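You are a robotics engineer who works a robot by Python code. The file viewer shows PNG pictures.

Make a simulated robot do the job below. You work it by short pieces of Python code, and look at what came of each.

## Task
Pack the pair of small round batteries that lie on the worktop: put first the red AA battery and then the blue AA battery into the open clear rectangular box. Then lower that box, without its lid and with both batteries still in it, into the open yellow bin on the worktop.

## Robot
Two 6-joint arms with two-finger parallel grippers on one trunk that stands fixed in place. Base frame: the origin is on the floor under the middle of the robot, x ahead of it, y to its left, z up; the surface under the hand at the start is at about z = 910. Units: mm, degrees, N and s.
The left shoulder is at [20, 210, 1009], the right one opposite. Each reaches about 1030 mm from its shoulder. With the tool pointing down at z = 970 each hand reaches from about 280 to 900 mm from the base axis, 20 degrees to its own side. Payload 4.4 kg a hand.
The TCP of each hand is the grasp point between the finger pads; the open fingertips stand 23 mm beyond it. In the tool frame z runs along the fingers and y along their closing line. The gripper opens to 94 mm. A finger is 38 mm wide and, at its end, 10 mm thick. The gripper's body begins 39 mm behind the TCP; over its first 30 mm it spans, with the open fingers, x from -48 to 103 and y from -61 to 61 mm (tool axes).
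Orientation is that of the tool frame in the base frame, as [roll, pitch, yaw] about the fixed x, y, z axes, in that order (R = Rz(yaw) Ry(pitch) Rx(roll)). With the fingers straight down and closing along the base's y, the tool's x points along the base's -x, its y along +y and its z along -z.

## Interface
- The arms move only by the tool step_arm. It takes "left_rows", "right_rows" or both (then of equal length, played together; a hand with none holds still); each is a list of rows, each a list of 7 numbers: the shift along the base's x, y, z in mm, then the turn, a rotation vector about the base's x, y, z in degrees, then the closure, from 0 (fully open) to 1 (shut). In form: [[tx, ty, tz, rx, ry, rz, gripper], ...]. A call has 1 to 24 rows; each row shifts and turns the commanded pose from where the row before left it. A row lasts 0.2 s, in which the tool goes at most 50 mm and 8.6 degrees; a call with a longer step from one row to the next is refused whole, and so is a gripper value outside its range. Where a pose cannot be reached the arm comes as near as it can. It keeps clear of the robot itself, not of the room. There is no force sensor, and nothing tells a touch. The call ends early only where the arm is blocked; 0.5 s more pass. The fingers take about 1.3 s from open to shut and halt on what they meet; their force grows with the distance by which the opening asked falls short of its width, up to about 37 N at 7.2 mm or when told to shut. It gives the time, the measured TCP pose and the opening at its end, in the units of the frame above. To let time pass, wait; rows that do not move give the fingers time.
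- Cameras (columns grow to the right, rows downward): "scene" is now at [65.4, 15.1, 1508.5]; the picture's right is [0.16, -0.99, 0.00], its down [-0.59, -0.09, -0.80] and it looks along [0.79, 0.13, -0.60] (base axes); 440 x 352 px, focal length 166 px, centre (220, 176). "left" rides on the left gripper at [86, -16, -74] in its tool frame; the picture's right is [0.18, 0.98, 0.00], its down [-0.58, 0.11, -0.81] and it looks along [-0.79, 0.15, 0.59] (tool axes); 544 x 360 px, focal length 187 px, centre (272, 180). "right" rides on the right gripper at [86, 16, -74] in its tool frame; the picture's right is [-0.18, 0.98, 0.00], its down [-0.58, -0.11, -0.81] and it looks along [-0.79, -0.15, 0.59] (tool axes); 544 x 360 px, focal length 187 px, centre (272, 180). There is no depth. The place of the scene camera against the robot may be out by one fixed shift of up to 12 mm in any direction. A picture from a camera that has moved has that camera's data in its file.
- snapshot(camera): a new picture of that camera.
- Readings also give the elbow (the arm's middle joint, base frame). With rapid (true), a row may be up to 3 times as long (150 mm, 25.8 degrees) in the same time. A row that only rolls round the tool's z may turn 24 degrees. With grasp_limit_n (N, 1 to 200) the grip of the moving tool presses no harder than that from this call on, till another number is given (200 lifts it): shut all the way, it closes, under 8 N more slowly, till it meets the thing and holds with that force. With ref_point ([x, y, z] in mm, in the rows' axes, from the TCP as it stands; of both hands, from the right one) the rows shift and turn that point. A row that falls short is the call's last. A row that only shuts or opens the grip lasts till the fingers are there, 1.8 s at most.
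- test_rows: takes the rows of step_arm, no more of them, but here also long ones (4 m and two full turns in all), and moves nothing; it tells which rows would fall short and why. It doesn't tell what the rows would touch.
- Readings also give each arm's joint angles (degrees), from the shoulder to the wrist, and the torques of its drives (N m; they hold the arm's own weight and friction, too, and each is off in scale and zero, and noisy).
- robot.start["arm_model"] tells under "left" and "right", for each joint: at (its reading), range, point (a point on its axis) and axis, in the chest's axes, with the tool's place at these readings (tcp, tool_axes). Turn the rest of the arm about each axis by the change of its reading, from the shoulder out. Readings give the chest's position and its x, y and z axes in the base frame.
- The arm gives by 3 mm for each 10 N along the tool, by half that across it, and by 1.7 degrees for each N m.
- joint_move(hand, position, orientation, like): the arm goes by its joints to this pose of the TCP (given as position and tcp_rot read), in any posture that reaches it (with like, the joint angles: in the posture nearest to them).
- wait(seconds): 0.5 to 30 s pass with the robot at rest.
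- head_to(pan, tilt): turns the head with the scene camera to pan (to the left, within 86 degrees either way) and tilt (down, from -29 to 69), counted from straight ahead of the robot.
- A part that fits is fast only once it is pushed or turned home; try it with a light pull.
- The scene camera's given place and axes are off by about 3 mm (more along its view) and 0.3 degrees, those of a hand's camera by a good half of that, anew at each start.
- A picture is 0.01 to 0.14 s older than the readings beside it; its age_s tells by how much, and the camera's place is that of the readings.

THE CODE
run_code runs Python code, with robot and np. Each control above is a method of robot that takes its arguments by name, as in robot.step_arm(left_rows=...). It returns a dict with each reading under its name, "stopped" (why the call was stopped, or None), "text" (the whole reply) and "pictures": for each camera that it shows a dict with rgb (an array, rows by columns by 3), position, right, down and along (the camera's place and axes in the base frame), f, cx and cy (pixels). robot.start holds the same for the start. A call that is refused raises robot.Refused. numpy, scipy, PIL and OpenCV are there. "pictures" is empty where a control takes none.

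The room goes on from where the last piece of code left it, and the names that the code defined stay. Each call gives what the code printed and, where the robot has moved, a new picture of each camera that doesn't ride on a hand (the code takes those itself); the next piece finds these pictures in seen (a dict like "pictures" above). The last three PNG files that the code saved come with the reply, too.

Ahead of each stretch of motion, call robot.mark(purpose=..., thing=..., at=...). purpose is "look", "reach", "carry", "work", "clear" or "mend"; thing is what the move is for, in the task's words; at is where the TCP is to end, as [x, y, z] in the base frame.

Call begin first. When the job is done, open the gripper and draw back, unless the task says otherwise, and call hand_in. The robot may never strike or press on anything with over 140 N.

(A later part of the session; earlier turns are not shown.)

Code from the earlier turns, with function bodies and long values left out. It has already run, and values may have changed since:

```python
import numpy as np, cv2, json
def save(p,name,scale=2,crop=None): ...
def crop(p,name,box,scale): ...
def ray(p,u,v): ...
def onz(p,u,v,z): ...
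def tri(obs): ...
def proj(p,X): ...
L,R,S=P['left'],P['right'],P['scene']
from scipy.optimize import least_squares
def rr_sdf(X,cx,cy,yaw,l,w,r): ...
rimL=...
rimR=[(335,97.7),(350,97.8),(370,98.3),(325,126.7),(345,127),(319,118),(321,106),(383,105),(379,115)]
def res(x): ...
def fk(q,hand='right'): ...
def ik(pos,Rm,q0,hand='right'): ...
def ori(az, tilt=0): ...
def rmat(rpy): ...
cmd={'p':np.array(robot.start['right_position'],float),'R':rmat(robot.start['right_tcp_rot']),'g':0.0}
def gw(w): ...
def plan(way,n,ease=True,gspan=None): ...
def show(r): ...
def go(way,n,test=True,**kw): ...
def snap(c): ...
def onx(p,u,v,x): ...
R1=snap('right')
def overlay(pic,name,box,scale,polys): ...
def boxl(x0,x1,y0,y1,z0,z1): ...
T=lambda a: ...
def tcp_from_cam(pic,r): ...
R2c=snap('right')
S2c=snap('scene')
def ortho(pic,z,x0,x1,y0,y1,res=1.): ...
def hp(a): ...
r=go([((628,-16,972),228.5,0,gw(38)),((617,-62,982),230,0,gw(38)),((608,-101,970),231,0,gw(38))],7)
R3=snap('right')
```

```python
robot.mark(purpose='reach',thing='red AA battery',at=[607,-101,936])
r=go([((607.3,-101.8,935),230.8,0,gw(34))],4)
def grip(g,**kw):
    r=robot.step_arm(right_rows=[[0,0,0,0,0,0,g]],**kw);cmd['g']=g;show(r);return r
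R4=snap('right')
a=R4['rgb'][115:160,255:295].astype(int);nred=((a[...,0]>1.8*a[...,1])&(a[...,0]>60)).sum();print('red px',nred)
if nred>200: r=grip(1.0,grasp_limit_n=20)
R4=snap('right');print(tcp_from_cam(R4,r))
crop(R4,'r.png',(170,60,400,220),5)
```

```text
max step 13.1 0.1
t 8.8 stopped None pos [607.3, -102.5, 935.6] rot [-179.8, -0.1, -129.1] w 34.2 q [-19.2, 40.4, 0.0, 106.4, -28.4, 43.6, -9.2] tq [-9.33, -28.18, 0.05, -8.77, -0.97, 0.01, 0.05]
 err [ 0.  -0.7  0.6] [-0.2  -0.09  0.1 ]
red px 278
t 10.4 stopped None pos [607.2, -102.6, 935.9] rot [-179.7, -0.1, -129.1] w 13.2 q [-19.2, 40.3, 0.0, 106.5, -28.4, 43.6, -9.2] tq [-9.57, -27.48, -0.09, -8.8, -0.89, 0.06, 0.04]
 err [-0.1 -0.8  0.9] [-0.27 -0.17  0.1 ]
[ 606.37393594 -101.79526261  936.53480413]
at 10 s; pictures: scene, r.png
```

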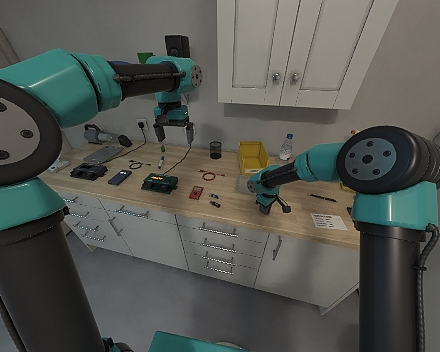

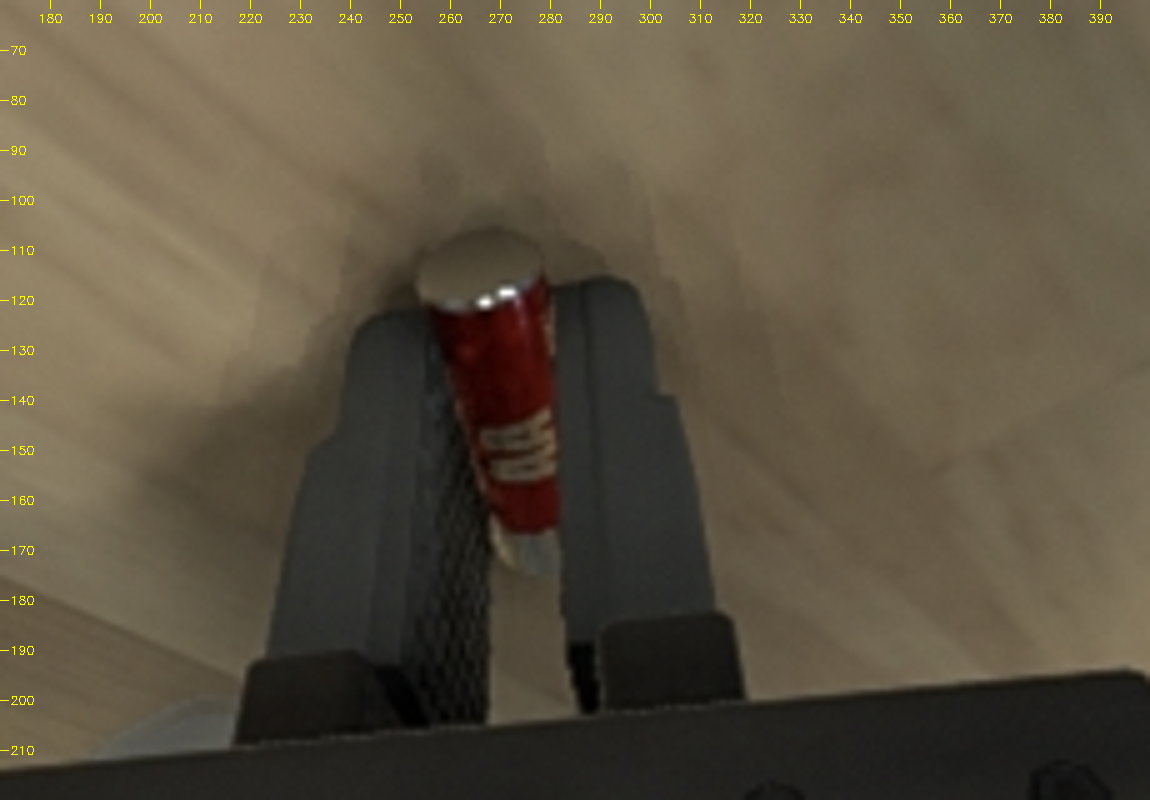

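```python
rimR1=[(83.5,143),(85,138),(95,120),(103,109.5),(112,107.3),(90,154),(100,164.5),(120,174),(150,187),(185,202)]
rimR2=[(17.3,228),(18.5,215),(25,206),(35,203),(60,202),(90,205.5),(110,210),(140,218),(22,237),(35,243),(55,249),(80,253.5),(100,256.5)]
sets=[(L,rimL),(R,rimR),(R1,rimR1),(R2c,rimR2)]
def rr(cx,cy,yaw,l,w,rad,z,n=12):
    pts=[]
    for k,(sx,sy) in enumerate([(1,1),(-1,1),(-1,-1),(1,-1)]):
        for t in np.linspace(k*np.pi/2,(k+1)*np.pi/2,n):
            pts.append([sx*(l/2-rad)+rad*np.cos(t),sy*(w/2-rad)+rad*np.sin(t)])
    pts=np.array(pts+pts[:1]);c,s=np.cos(np.radians(yaw)),np.sin(np.radians(yaw))
    return np.c_[cx+c*pts[:,0]-s*pts[:,1],cy+s*pts[:,0]+c*pts[:,1],np.full(len(pts),z)]
def pdist(poly,q):
    a=poly[:-1];d=poly[1:]-a;t=np.clip(((q-a)*d).sum(1)/np.maximum((d*d).sum(1),1e-9),0,1)
    e=q-a-t[:,None]*d;n=np.linalg.norm(e,axis=1);i=n.argmin()
    return n[i]*np.sign(d[i,0]*e[i,1]-d[i,1]*e[i,0])
def res(x,sets):
    W=rr(*x);return [pdist(proj(p,W),np.array(q)) for p,pts in sets for q in pts]
f=least_squares(res,[742,-32,79,160,89,25,968],args=(sets,),loss='soft_l1');print(f.x.round(1),np.round(f.fun,1));BX=f.x
overlay(R2c,'r.png',(0,130,220,300),5,[(rr(*BX),(255,0,0))])
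overlay(R1,'r2.png',(60,70,270,220),5.5,[(rr(*BX),(255,0,0))])
overlay(L,'l.png',(60,40,180,130),9,[(rr(*BX),(255,0,0))])
```

```text
[743.9 -33.3  78.  161.6  97.2  26.3 968.9] [-1.4 -1.2 -0.8 -0.8 -0.3 -0.1  0.2 -1.3 -2.  -1.6 -1.7 -1.8 -1.5 -0.6
 -0.6 -1.1 -1.3 -1.1 -1.1 -1.2 -1.2 -0.9  0.2  0.2  1.3 -0.5  0.5  1.4
  0.9 -0.3 -1.7  0.6  0.8  0.8  0.5 -0.9  0.4 -1.   0.2  2.2  4.3  5.3
  5.9  0.9  1.8  2.7  2.6  2.1]
at 10 s; pictures: r.png, r2.png, l.png
```

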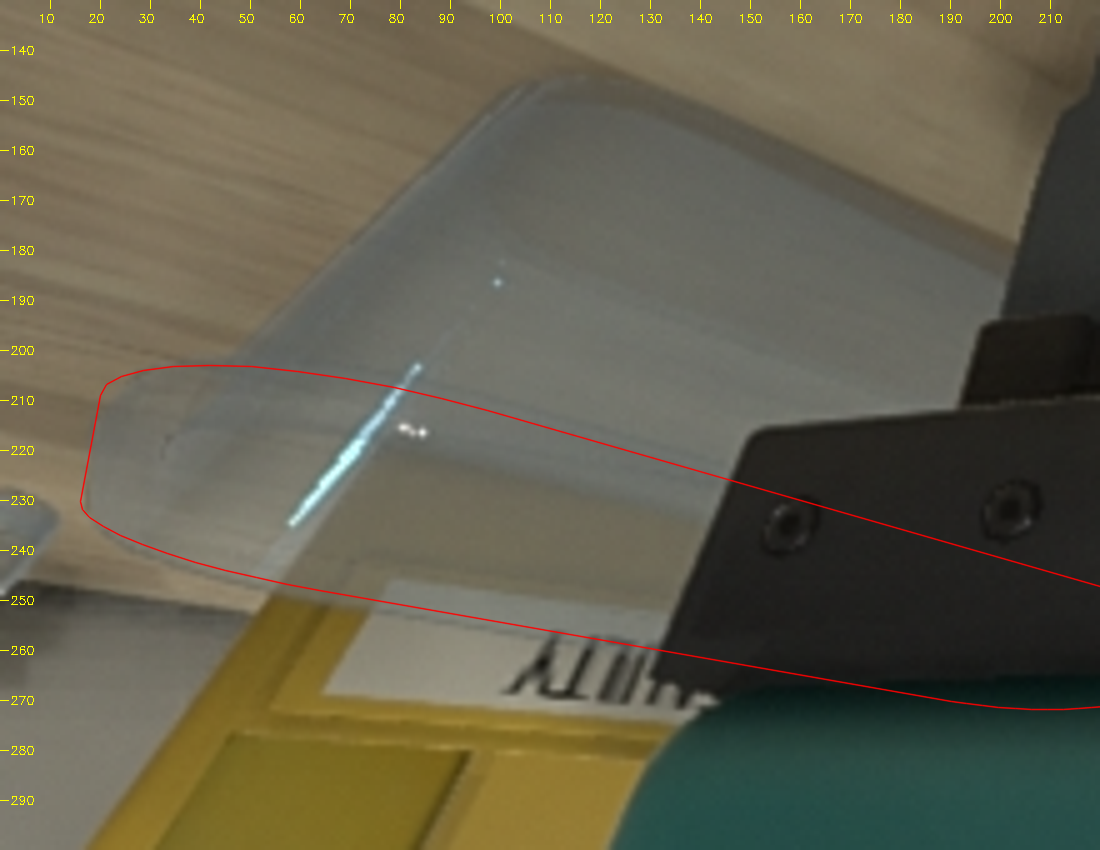

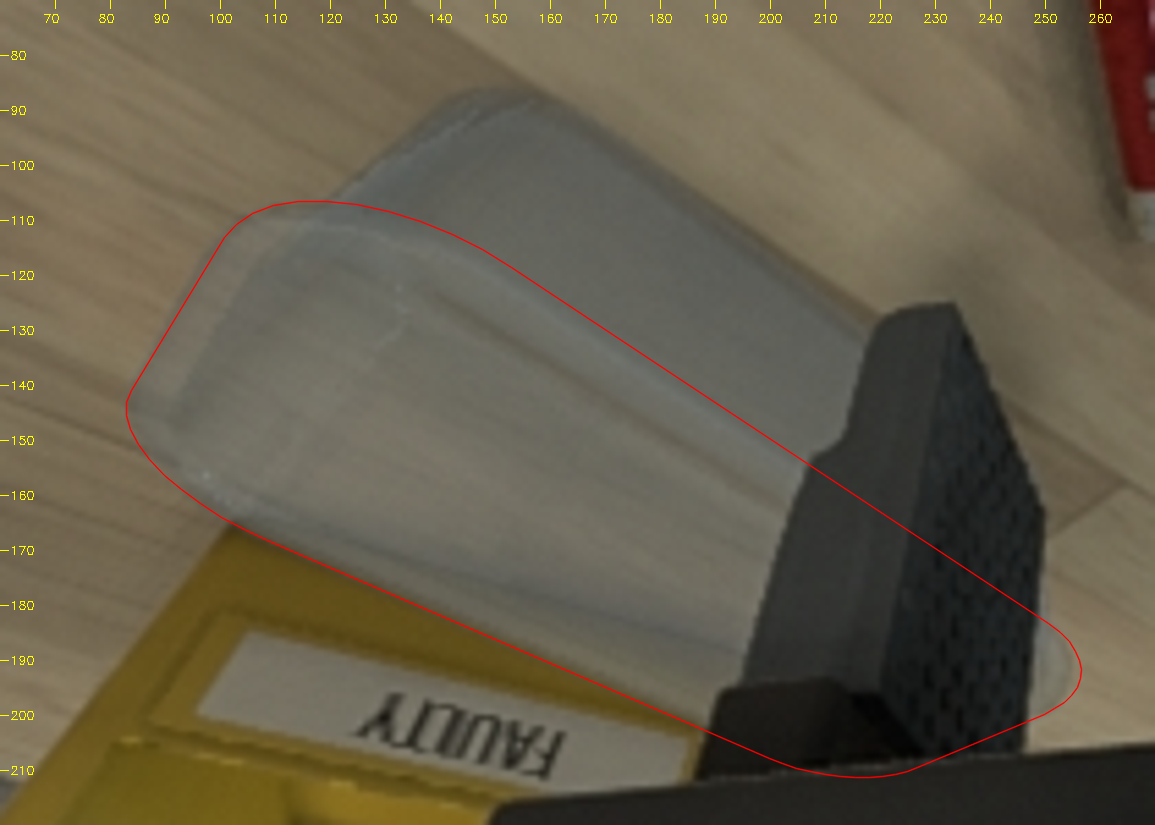

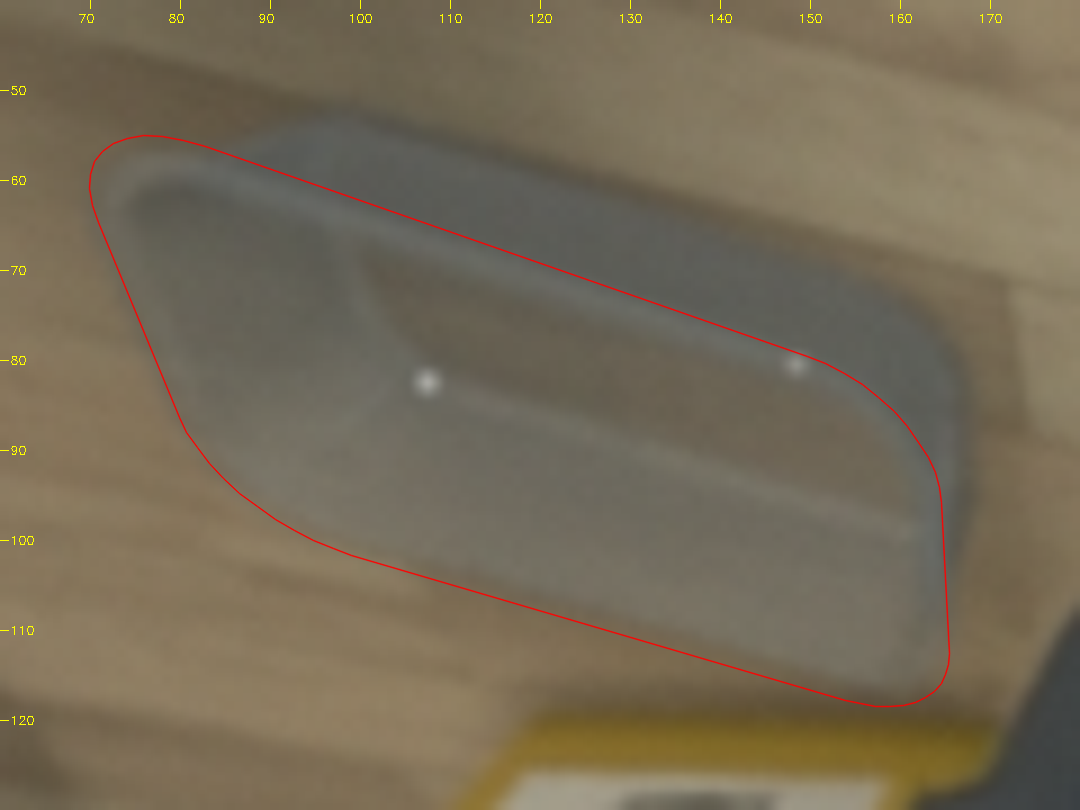

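```python
robot.mark(purpose='carry',thing='red AA battery',at=[737,-60,940])
r=go([((610,-101,980),232,0,1),((655,-87,1025),244,0,1),((737,-60,1022),258.5,0,1)],10)
R5=snap('right');L5=snap('left');print(tcp_from_cam(R5,r))
overlay(R5,'r.png',(130,20,420,230),4.5,[(rr(742.5,-32,78.5,160,88,26,971),(255,0,0))])
save(R5,'r2.png',2.5)
```

```text
max step 27.9 4.6
t 12.9 stopped None pos [736.6, -57.8, 1020.4] rot [180.0, 0.0, -101.6] w 13.2 q [-21.2, 51.5, 0.0, 69.0, -20.1, 68.3, -48.3] tq [-11.41, -33.32, -0.05, -11.39, -1.22, 0.09, 0.03]
 err [-0.4  2.2 -1.6] [ 0.   0.  -0.1]
[ 736.66590521  -57.87377527 1023.3       ]
at 13 s; pictures: scene, r.png, r2.png
```

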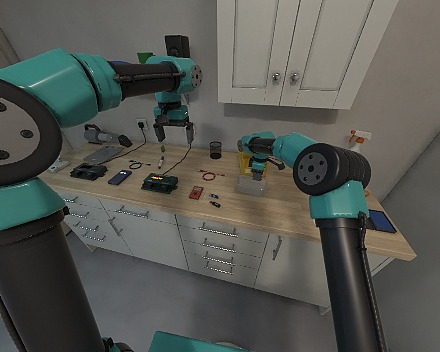

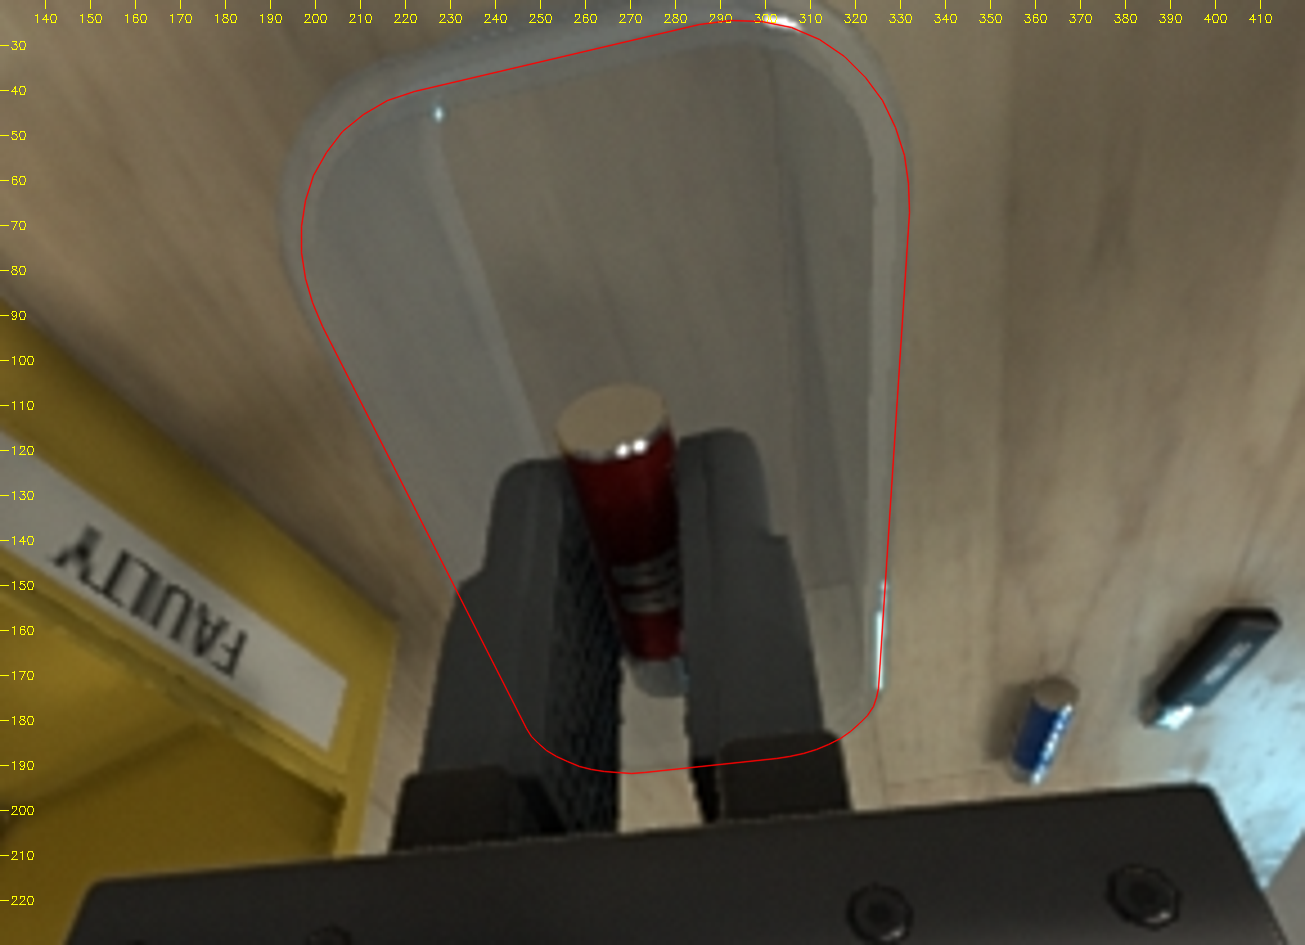

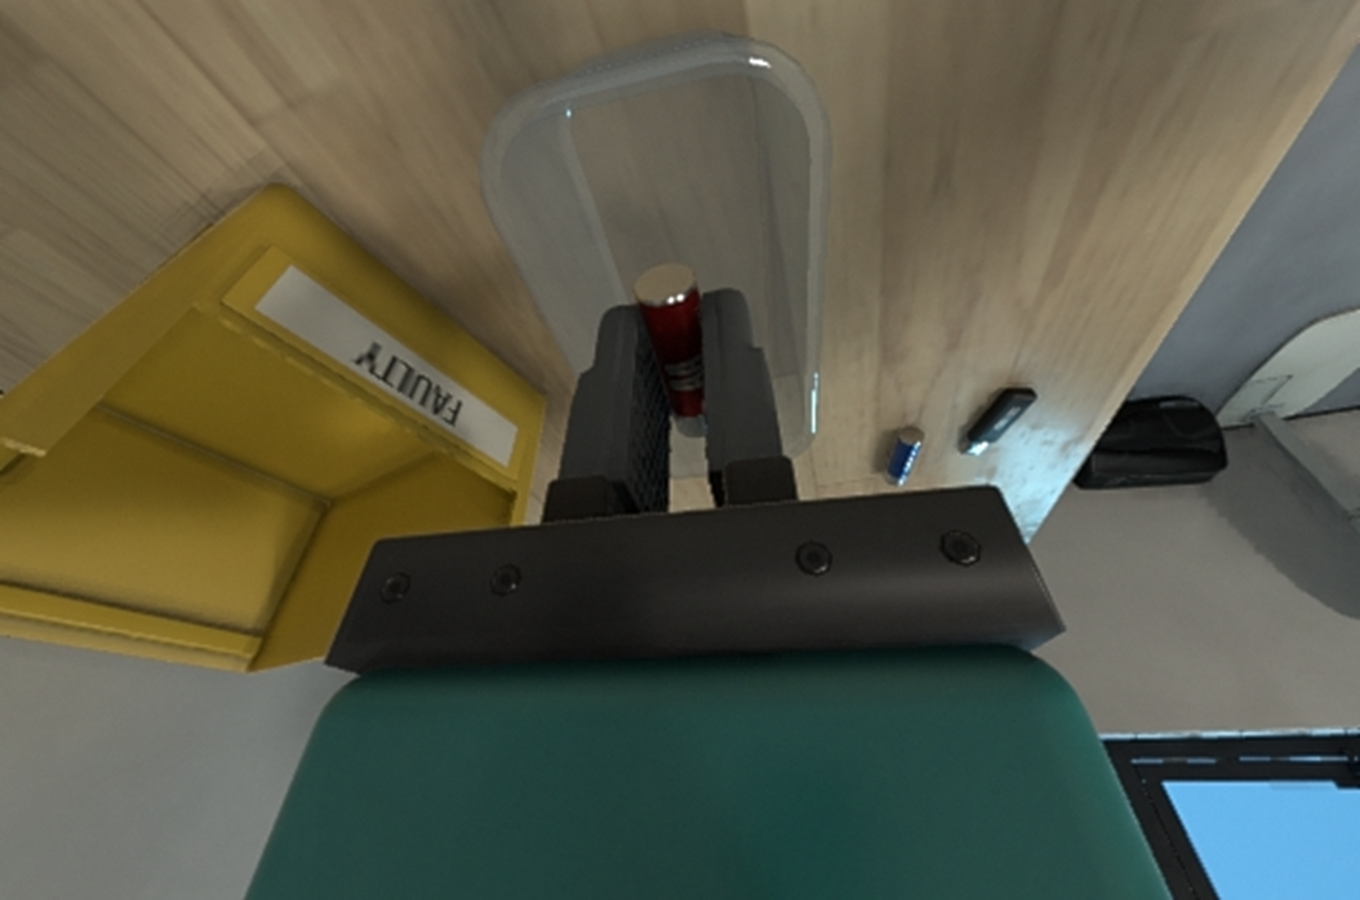

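```python
def enh(pic,box,lo=1,hi=97):
    q=dict(pic);a=pic['rgb'].astype(float);x0,y0,x1,y1=box
    l,h=np.percentile(a[y0:y1,x0:x1],[lo,hi]);q['rgb']=np.clip((a-l)/(h-l)*255,0,255).astype(np.uint8);return q
R5b=snap('right')
R5a=dict(R5);R5a['rgb']=np.mean([snap('right')['rgb'] for i in range(4)],0).astype(np.uint8)
print(R5['position'],R5b['position'])
crop(enh(R5a,(185,5,340,110),1,99),'r.png',(180,5,345,110),8)
crop(enh(R5a,(315,100,345,190),1,95),'r2.png',(190,90,350,200),8)
crop(enh(R5a,(0,70,230,280),1,99),'r3.png',(0,60,230,280),5.5)
```

```text
[ 703.7 -138.9 1097.3] [ 703.7 -138.9 1097.3]
at 13 s; pictures: r.png, r2.png, r3.png
```

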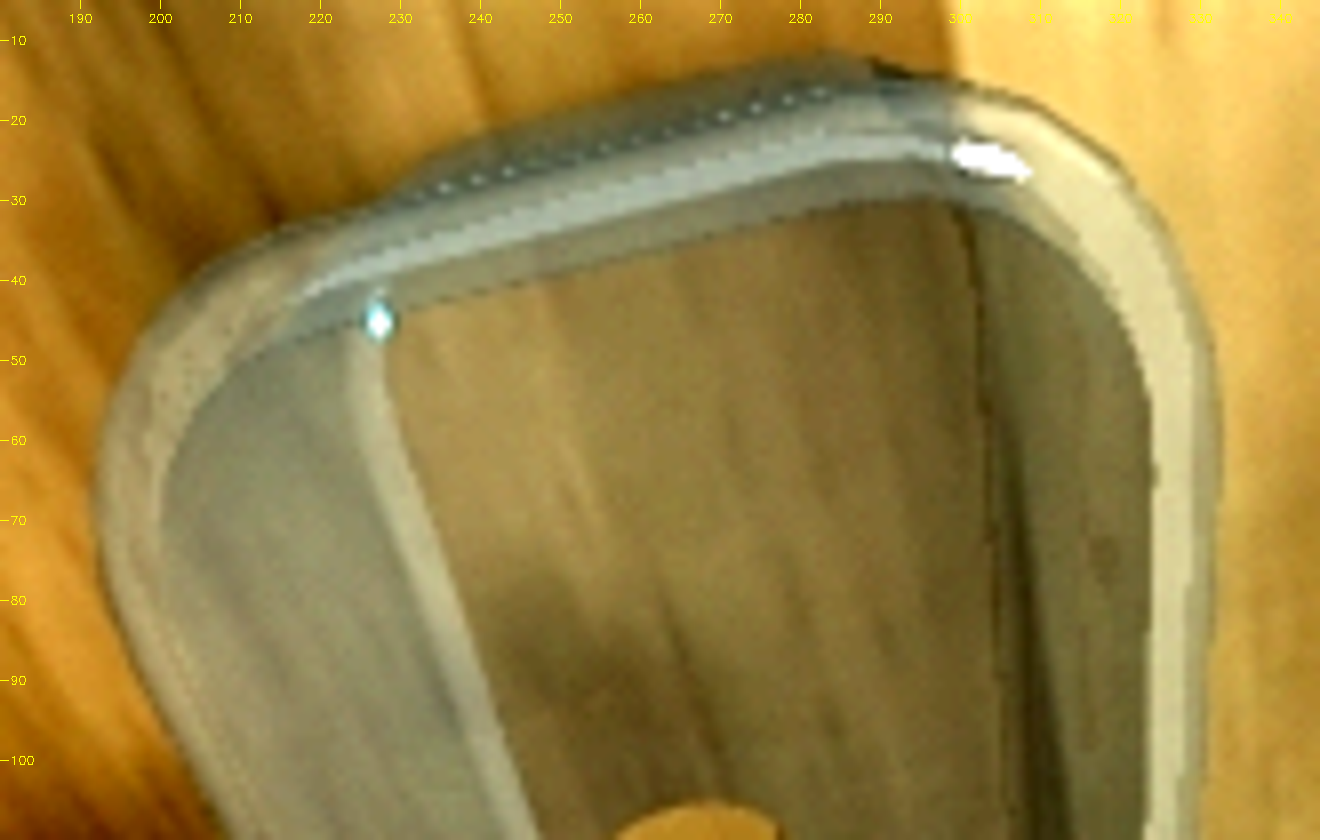

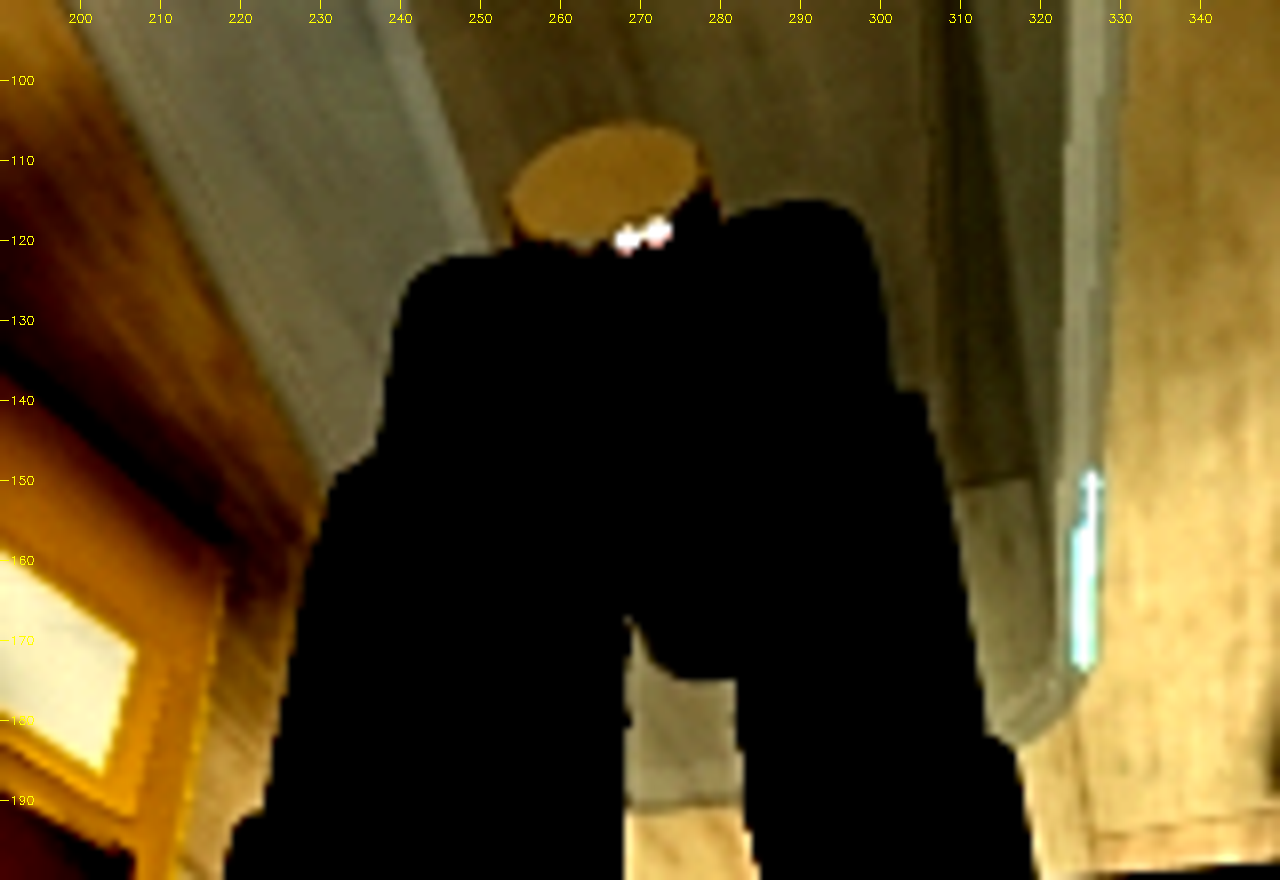

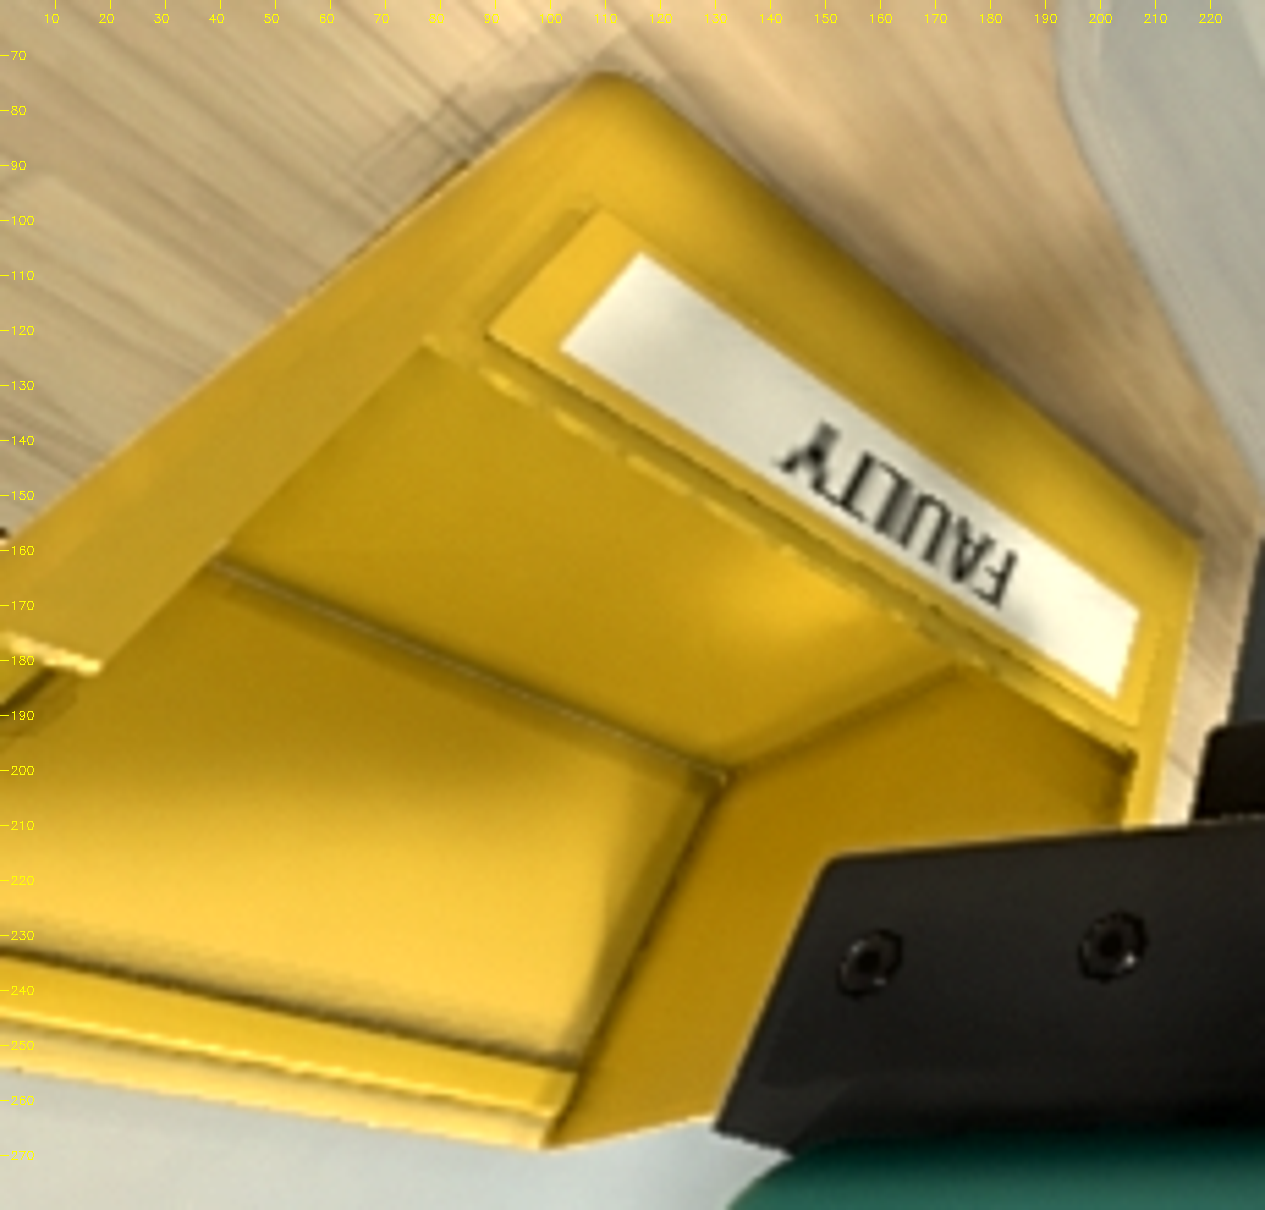

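```python
rimR5=[(191.5,66),(193,55),(200,43.5),(210,36),(220,32),(300,15.5),(310,18.5),(320,25.5),(328,38),(332,52),(332.7,62),(332,75),(331,90),(330.3,105),(329,135),(328,160),(326.5,174),(320,181.7),(275,190.7),(194,80),(200,94),(208,109),(220,131),(229,147)]
from scipy.spatial import ConvexHull
def sil(p,x):
    W=np.r_[rr(*x[:6],x[6]),rr(*x[:6],x[6]-x[7])]
    W=W[(W-p['position'])@p['along']>8]
    uv=proj(p,W);h=ConvexHull(uv).vertices;return uv[np.r_[h,h[0]]]
def res2(x,sets):
    out=[]
    for p,pts in sets:
        s=sil(p,x);out+=[pdist(s,np.array(q)) for q in pts]
    return np.array(out)
sets=[(L,rimL),(R,rimR),(R1,rimR1),(R2c,rimR2),(R5,rimR5)]
f=least_squares(res2,[742,-32,79,160,89,25,972,4],args=(sets,),loss='soft_l1');print(f.x.round(1),np.round(f.fun,1));BX=f.x
print('lip right inner',tri([(L,109,135.5),(R,319,153),(R1,81,204.5),(R2c,46,277),(R5,77,122.5)]))
print('post top inner',tri([(R1,49,250),(R2c,1,346.5),(R5,18,182)]))
print('label corners',tri([(R1,95,199.7),(R2c,64.5,268.5),(R5,101.7,123),(L,114,132.5),(R,322,150)]),tri([(R1,104.5,184.5),(R2c,78,246),(R5,116.5,106),(L,118,126)]),tri([(R1,185,204),(R5,207,171.5),(L,159,127)]))
print('lip left inner',onz(R5,206,198,980),'right',onz(R5,77,122.5,980))
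print('front bottom',onz(R5,217.5,158,912),onz(R5,110,72,912))
print('back left inner bottom',onz(R5,133,201,914),onz(R5,40,162,914),'back left top',onz(R5,99,269,1036),onz(R5,0,254,1036),onz(R5,130,263,1036))
print('back right top',tri([(R,326,199),(R1,80,279),(R2c,65,333)]))
```

```text
[742.8 -33.4  78.8 160.6  90.3  23.9 970.5   4.6] [ 0.9  0.9  0.7  0.9  0.6  0.4 -0.2  1.5  0.8  0.5  0.8  1.   1.3  1.
  1.2  1.7  0.8  0.8  1.1  0.4  0.3  1.   0.2 -0.3 -1.2  0.2 -0.8 -1.
 -0.6  1.6  1.7 -0.9 -1.3 -1.4 -1.4  1.7  1.7  2.3  4.   2.3 -0.4 -1.6
 -2.4  1.  -0.2 -1.4 -1.6 -1.2 -0.2 -1.2 -1.3 -1.4 -2.4 -1.1 -0.6 -0.2
  0.3  0.5 -0.1 -0.2 -0.1 -0.3 -0.8 -1.3 -0.8  0.1 -0.2  0.5  0.1  0.2
  0.7  1.2]
lip right inner (array([ 871.5, -113. ,  979.7]), [0.7, 0.5, 0.7, 1.0, 0.3])
post top inner (array([ 873.3, -113.1, 1033.8]), [1.1, 0.9, 0.2])
label corners (array([ 866.9, -102.9,  971.2]), [1.0, 1.2, 1.0, 1.0, 1.5]) (array([ 864.5, -103.1,  948. ]), [0.5, 1.6, 0.6, 0.7]) (array([8.497e+02, 6.000e-01, 9.470e+02]), [1.0, 0.8, 0.5])
lip left inner [851.7892392   12.35988753 980.        ] right [ 870.71503214 -113.27983463  980.        ]
front bottom [850.88920421  15.01067797 912.        ] [ 874.28438233 -120.9592305   912.        ]
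back left inner bottom [1073.44418789   52.82152227  914.        ] [1093.37031877  -77.56990346  914.        ] back left top [1070.55693213   51.61670537 1036.        ] [1088.35992167  -47.30714882 1036.        ] [ 989.53047009   42.72256376 1036.        ]
back right top (array([1088.2,  -87.6, 1034.4]), [2.9, 2.0, 1.5])
at 13 s; pictures: none, as the robot has not moved
```

```python
r=go([((737.5,-62,938.5),258.8,0,1)],6)
R6=snap('right');print(tcp_from_cam(R6,r))
robot.mark(purpose='clear',thing='red AA battery',at=[737,-60,1020])
r=grip(gw(28))
R6=snap('right');L6=snap('left');print(tcp_from_cam(R6,r))
R6['rgb']=np.mean([snap('right')['rgb'] for i in range(4)],0).astype(np.uint8)
overlay(R6,'r.png',(0,0,544,300),2.6,[(rr(*BX[:7]),(255,0,0))])
```

```text
max step 23.2 0.1
t 14.4 stopped None pos [735.6, -60.5, 939.8] rot [179.9, 0.1, -101.2] w 13.2 q [-18.9, 55.1, 0.0, 74.5, -22.2, 59.2, -46.9] tq [-10.78, -32.32, 0.05, -9.09, -0.84, 0.15, -0.02]
 err [-1.9  1.5  1.3] [0.12 0.08 0.  ]
[736.6977884  -60.49390162 940.52239844]
t 14.9 stopped None pos [737.5, -60.6, 939.1] rot [179.9, 0.1, -101.2] w 28.4 q [-18.9, 55.2, 0.0, 74.6, -22.3, 59.0, -46.9] tq [-11.65, -34.96, -0.18, -10.36, -1.1, 0.11, 0.0]
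 err [0.  1.4 0.6] [0.12 0.08 0.  ]
[736.4977884  -61.09390162 938.62239844]
at 15 s; pictures: scene, r.png
```

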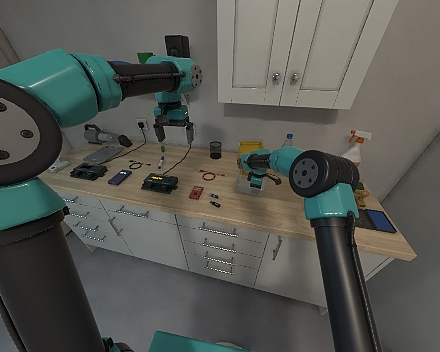

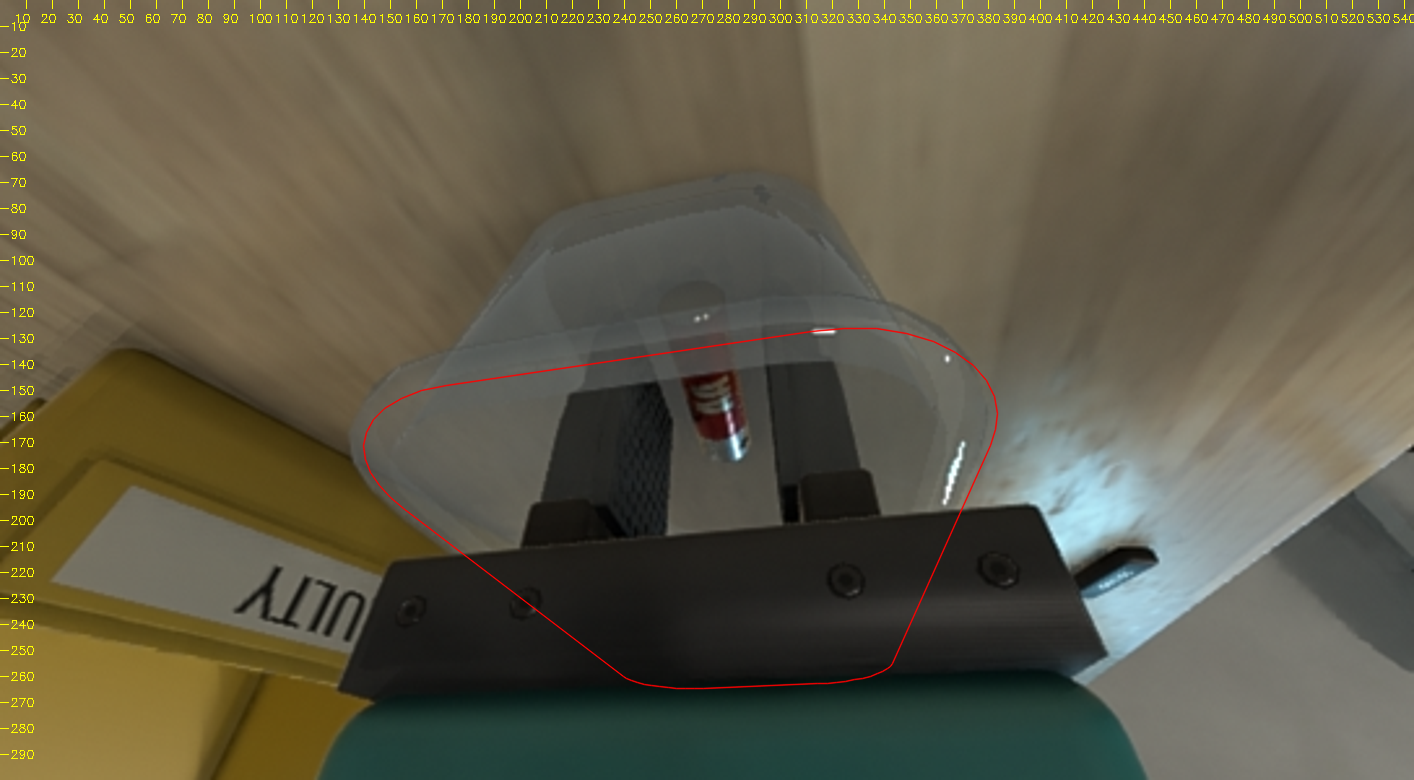

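```python
crop(enh(R6,(130,100,200,220),1,99),'r.png',(120,100,260,225),9)
crop(enh(R6,(330,100,390,195),1,90),'r2.png',(270,100,410,205),9)
crop(L6,'l.png',(40,20,240,190),6)
```

```text
at 15 s; pictures: r.png, r2.png, l.png
```

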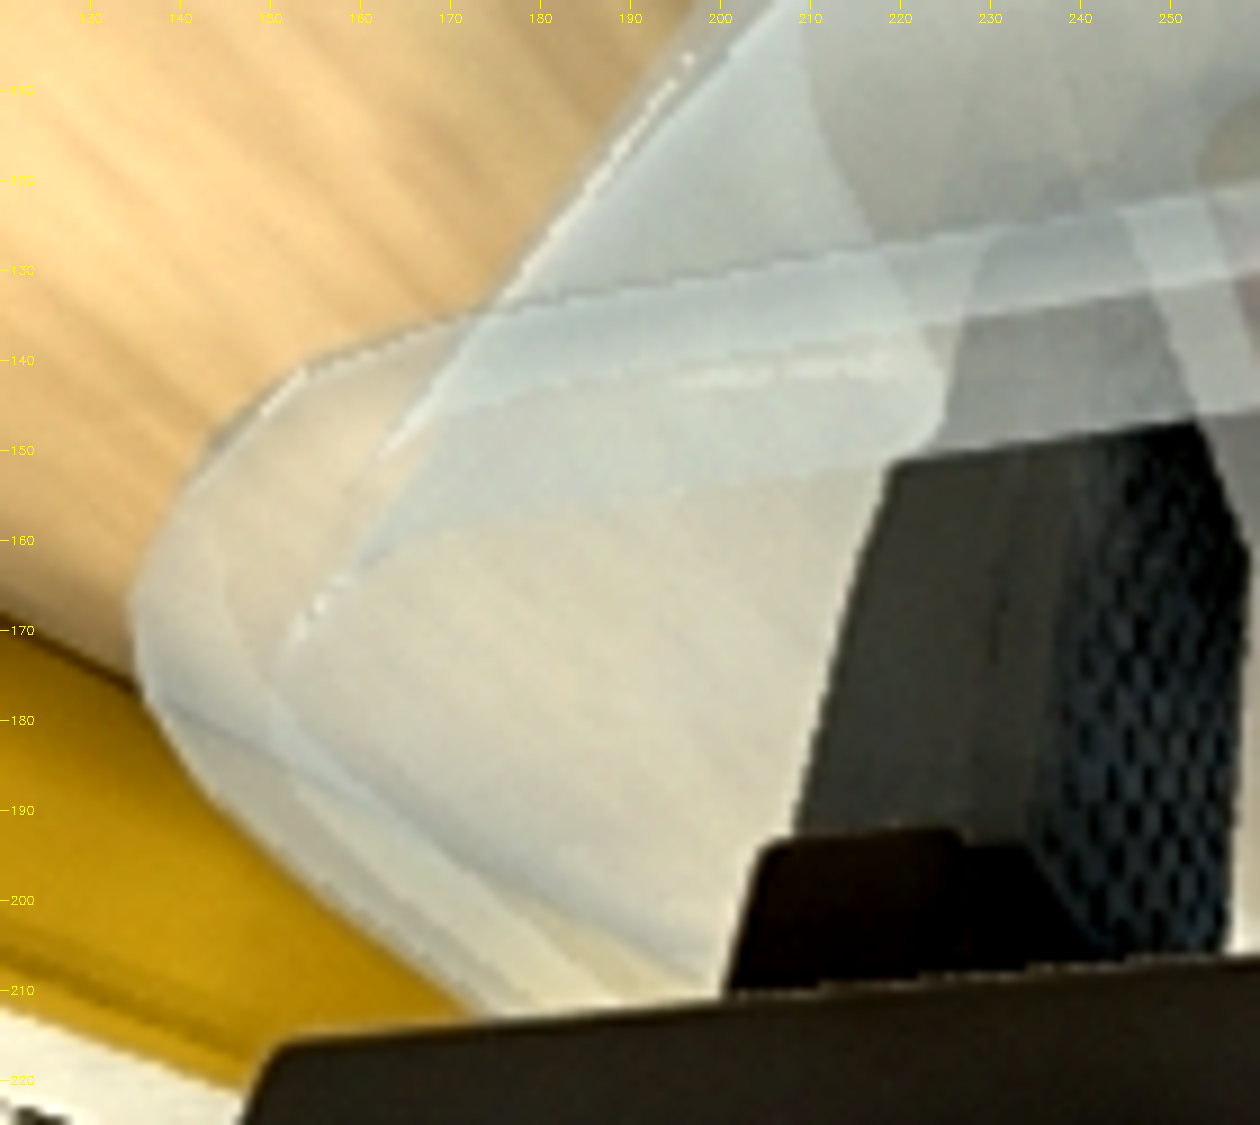

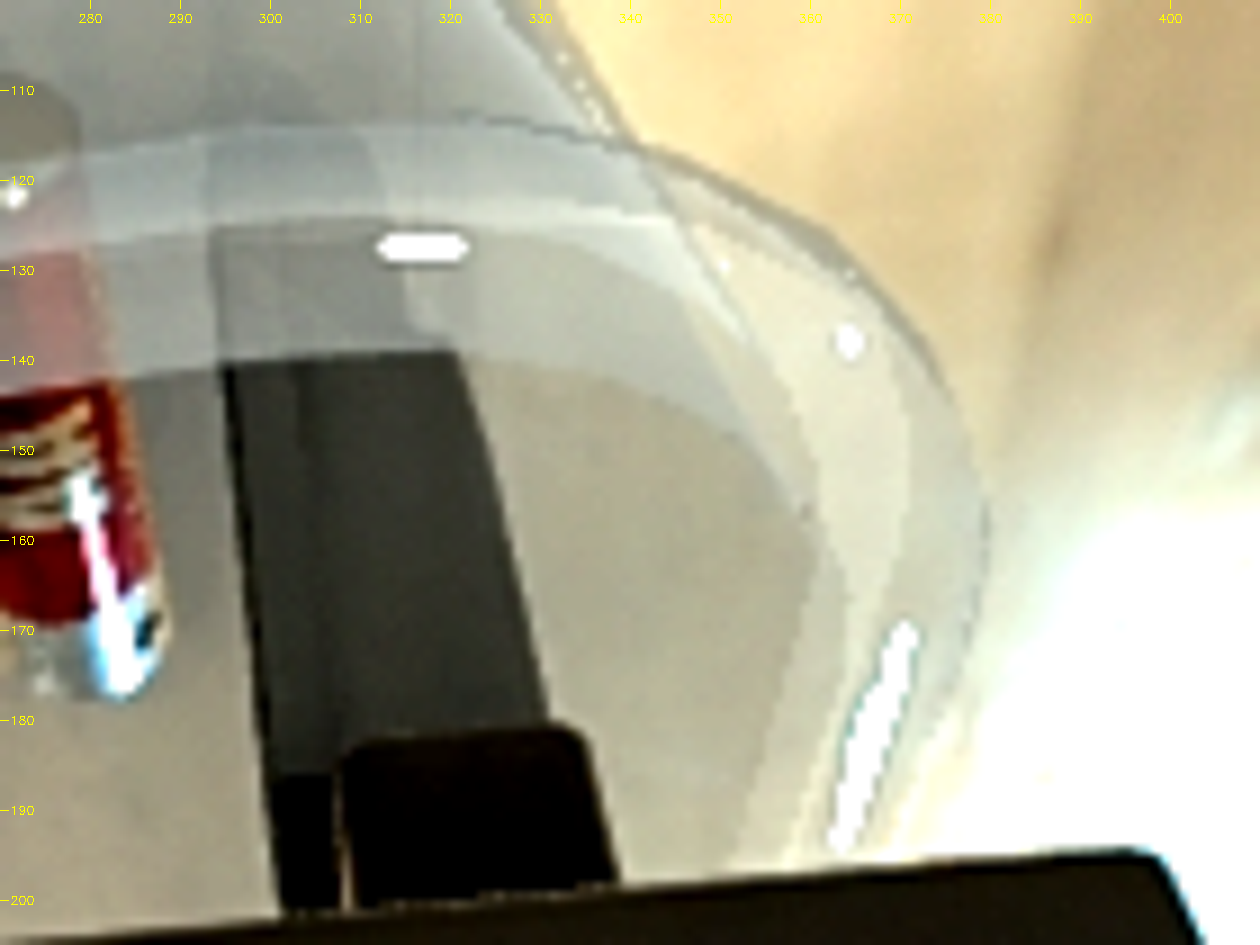

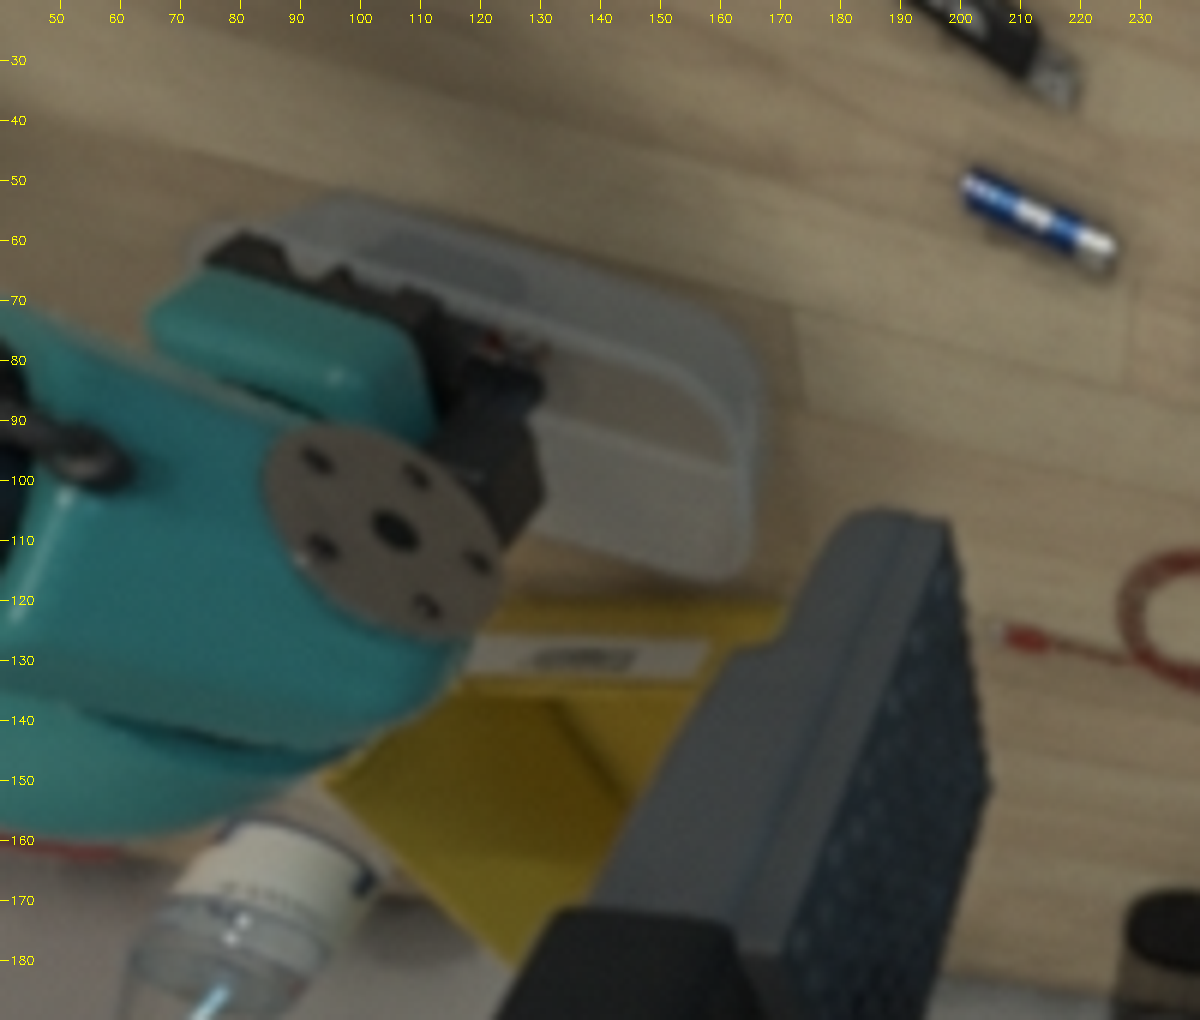

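```python
rimR6=[(134,167),(135,177),(142.5,188),(155,200),(172,212.5),(142,151),(154,140),(165,136.3),(180,133),(210,128),(240,123.3),(280,116),(300,113.3),(320,113),(345,117.5),(360,125),(372,137.5),(378,149),(380,160),(378.5,170),(375,180),(369.5,193)]
def silb(p,x):
    cx,cy,yaw,l,w,rad,zc,b=x[:8]
    W=np.concatenate([rr(cx,cy,yaw,l-2*b*(1-np.cos(t)),w-2*b*(1-np.cos(t)),rad-b*(1-np.cos(t)),zc+b*np.sin(t)) for t in np.linspace(-np.pi/2,np.pi/2,9)])
    W=W[(W-p['position'])@p['along']>8]
    uv=proj(p,W);h=ConvexHull(uv).vertices;return uv[np.r_[h,h[0]]]
def fitrim(sets,x0,sig=1.0):
    def rs(x):
        out=[]
        for i,(p,pts) in enumerate(sets):
            q=dict(p);q['position']=p['position']+x[8+3*i:11+3*i]
            s=silb(q,x);out+=[pdist(s,np.array(u))/0.6 for u in pts]
        return np.r_[out,x[8:]/sig]
    f=least_squares(rs,np.r_[x0,np.zeros(3*len(sets))],loss='soft_l1',diff_step=None)
    cov=np.linalg.inv(f.jac.T@f.jac)
    print(f.x[:8].round(1),'sd',np.sqrt(np.diag(cov))[:8].round(1),'cam',f.x[8:].round(1),'rms',np.sqrt((f.fun**2).mean()).round(2));return f.x[:8]
B8=fitrim([(R1,rimR1),(R2c,rimR2),(R5,rimR5),(R6,rimR6)],[742.8,-33.4,78.8,160.6,90.3,24,968,2.5])
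print('blue',onz(R5,363.5,174,918),onz(L6,201,51,919),onz(L6,225,63.5,919))
robot.mark(purpose='reach',thing='blue AA battery',at=[664,149,936])
r=go([((737,-60,995),258.8,0,gw(28)),((715,10,1012),258,0,gw(32)),((675,115,1000),256,0,gw(38)),((664,149,972),255,0,gw(38))],11)
R7=snap('right');print(tcp_from_cam(R7,r))
crop(R7,'r.png',(170,30,400,220),5)
```

```text
[743.6 -31.6  79.4 166.7  93.3  28.3 968.    3.6] sd [1.1 1.8 0.2 3.2 1.6 0.7 0.8 0.3] cam [-0.  -0.2 -0.4 -0.2 -1.2 -0.2  0.6  0.1  2.  -0.3  1.7 -0.4] rms 0.89
blue [658.32373421 126.01476233 918.        ] [656.93421656 124.96733166 919.        ] [671.80304561 172.544621   919.        ]
max step 41.5 0.7
t 17.6 stopped None pos [665.9, 150.2, 973.8] rot [-179.9, 0.1, -104.8] w 38.1 q [-36.0, 59.6, 0.0, 70.6, -18.2, 62.9, -29.0] tq [-9.93, -35.16, 0.0, -10.24, -1.05, -0.03, -0.01]
 err [1.9 1.2 1.8] [ 0.07 -0.12  0.2 ]
[664.69530119 151.45138905 973.27824887]
at 18 s; pictures: scene, r.png
```

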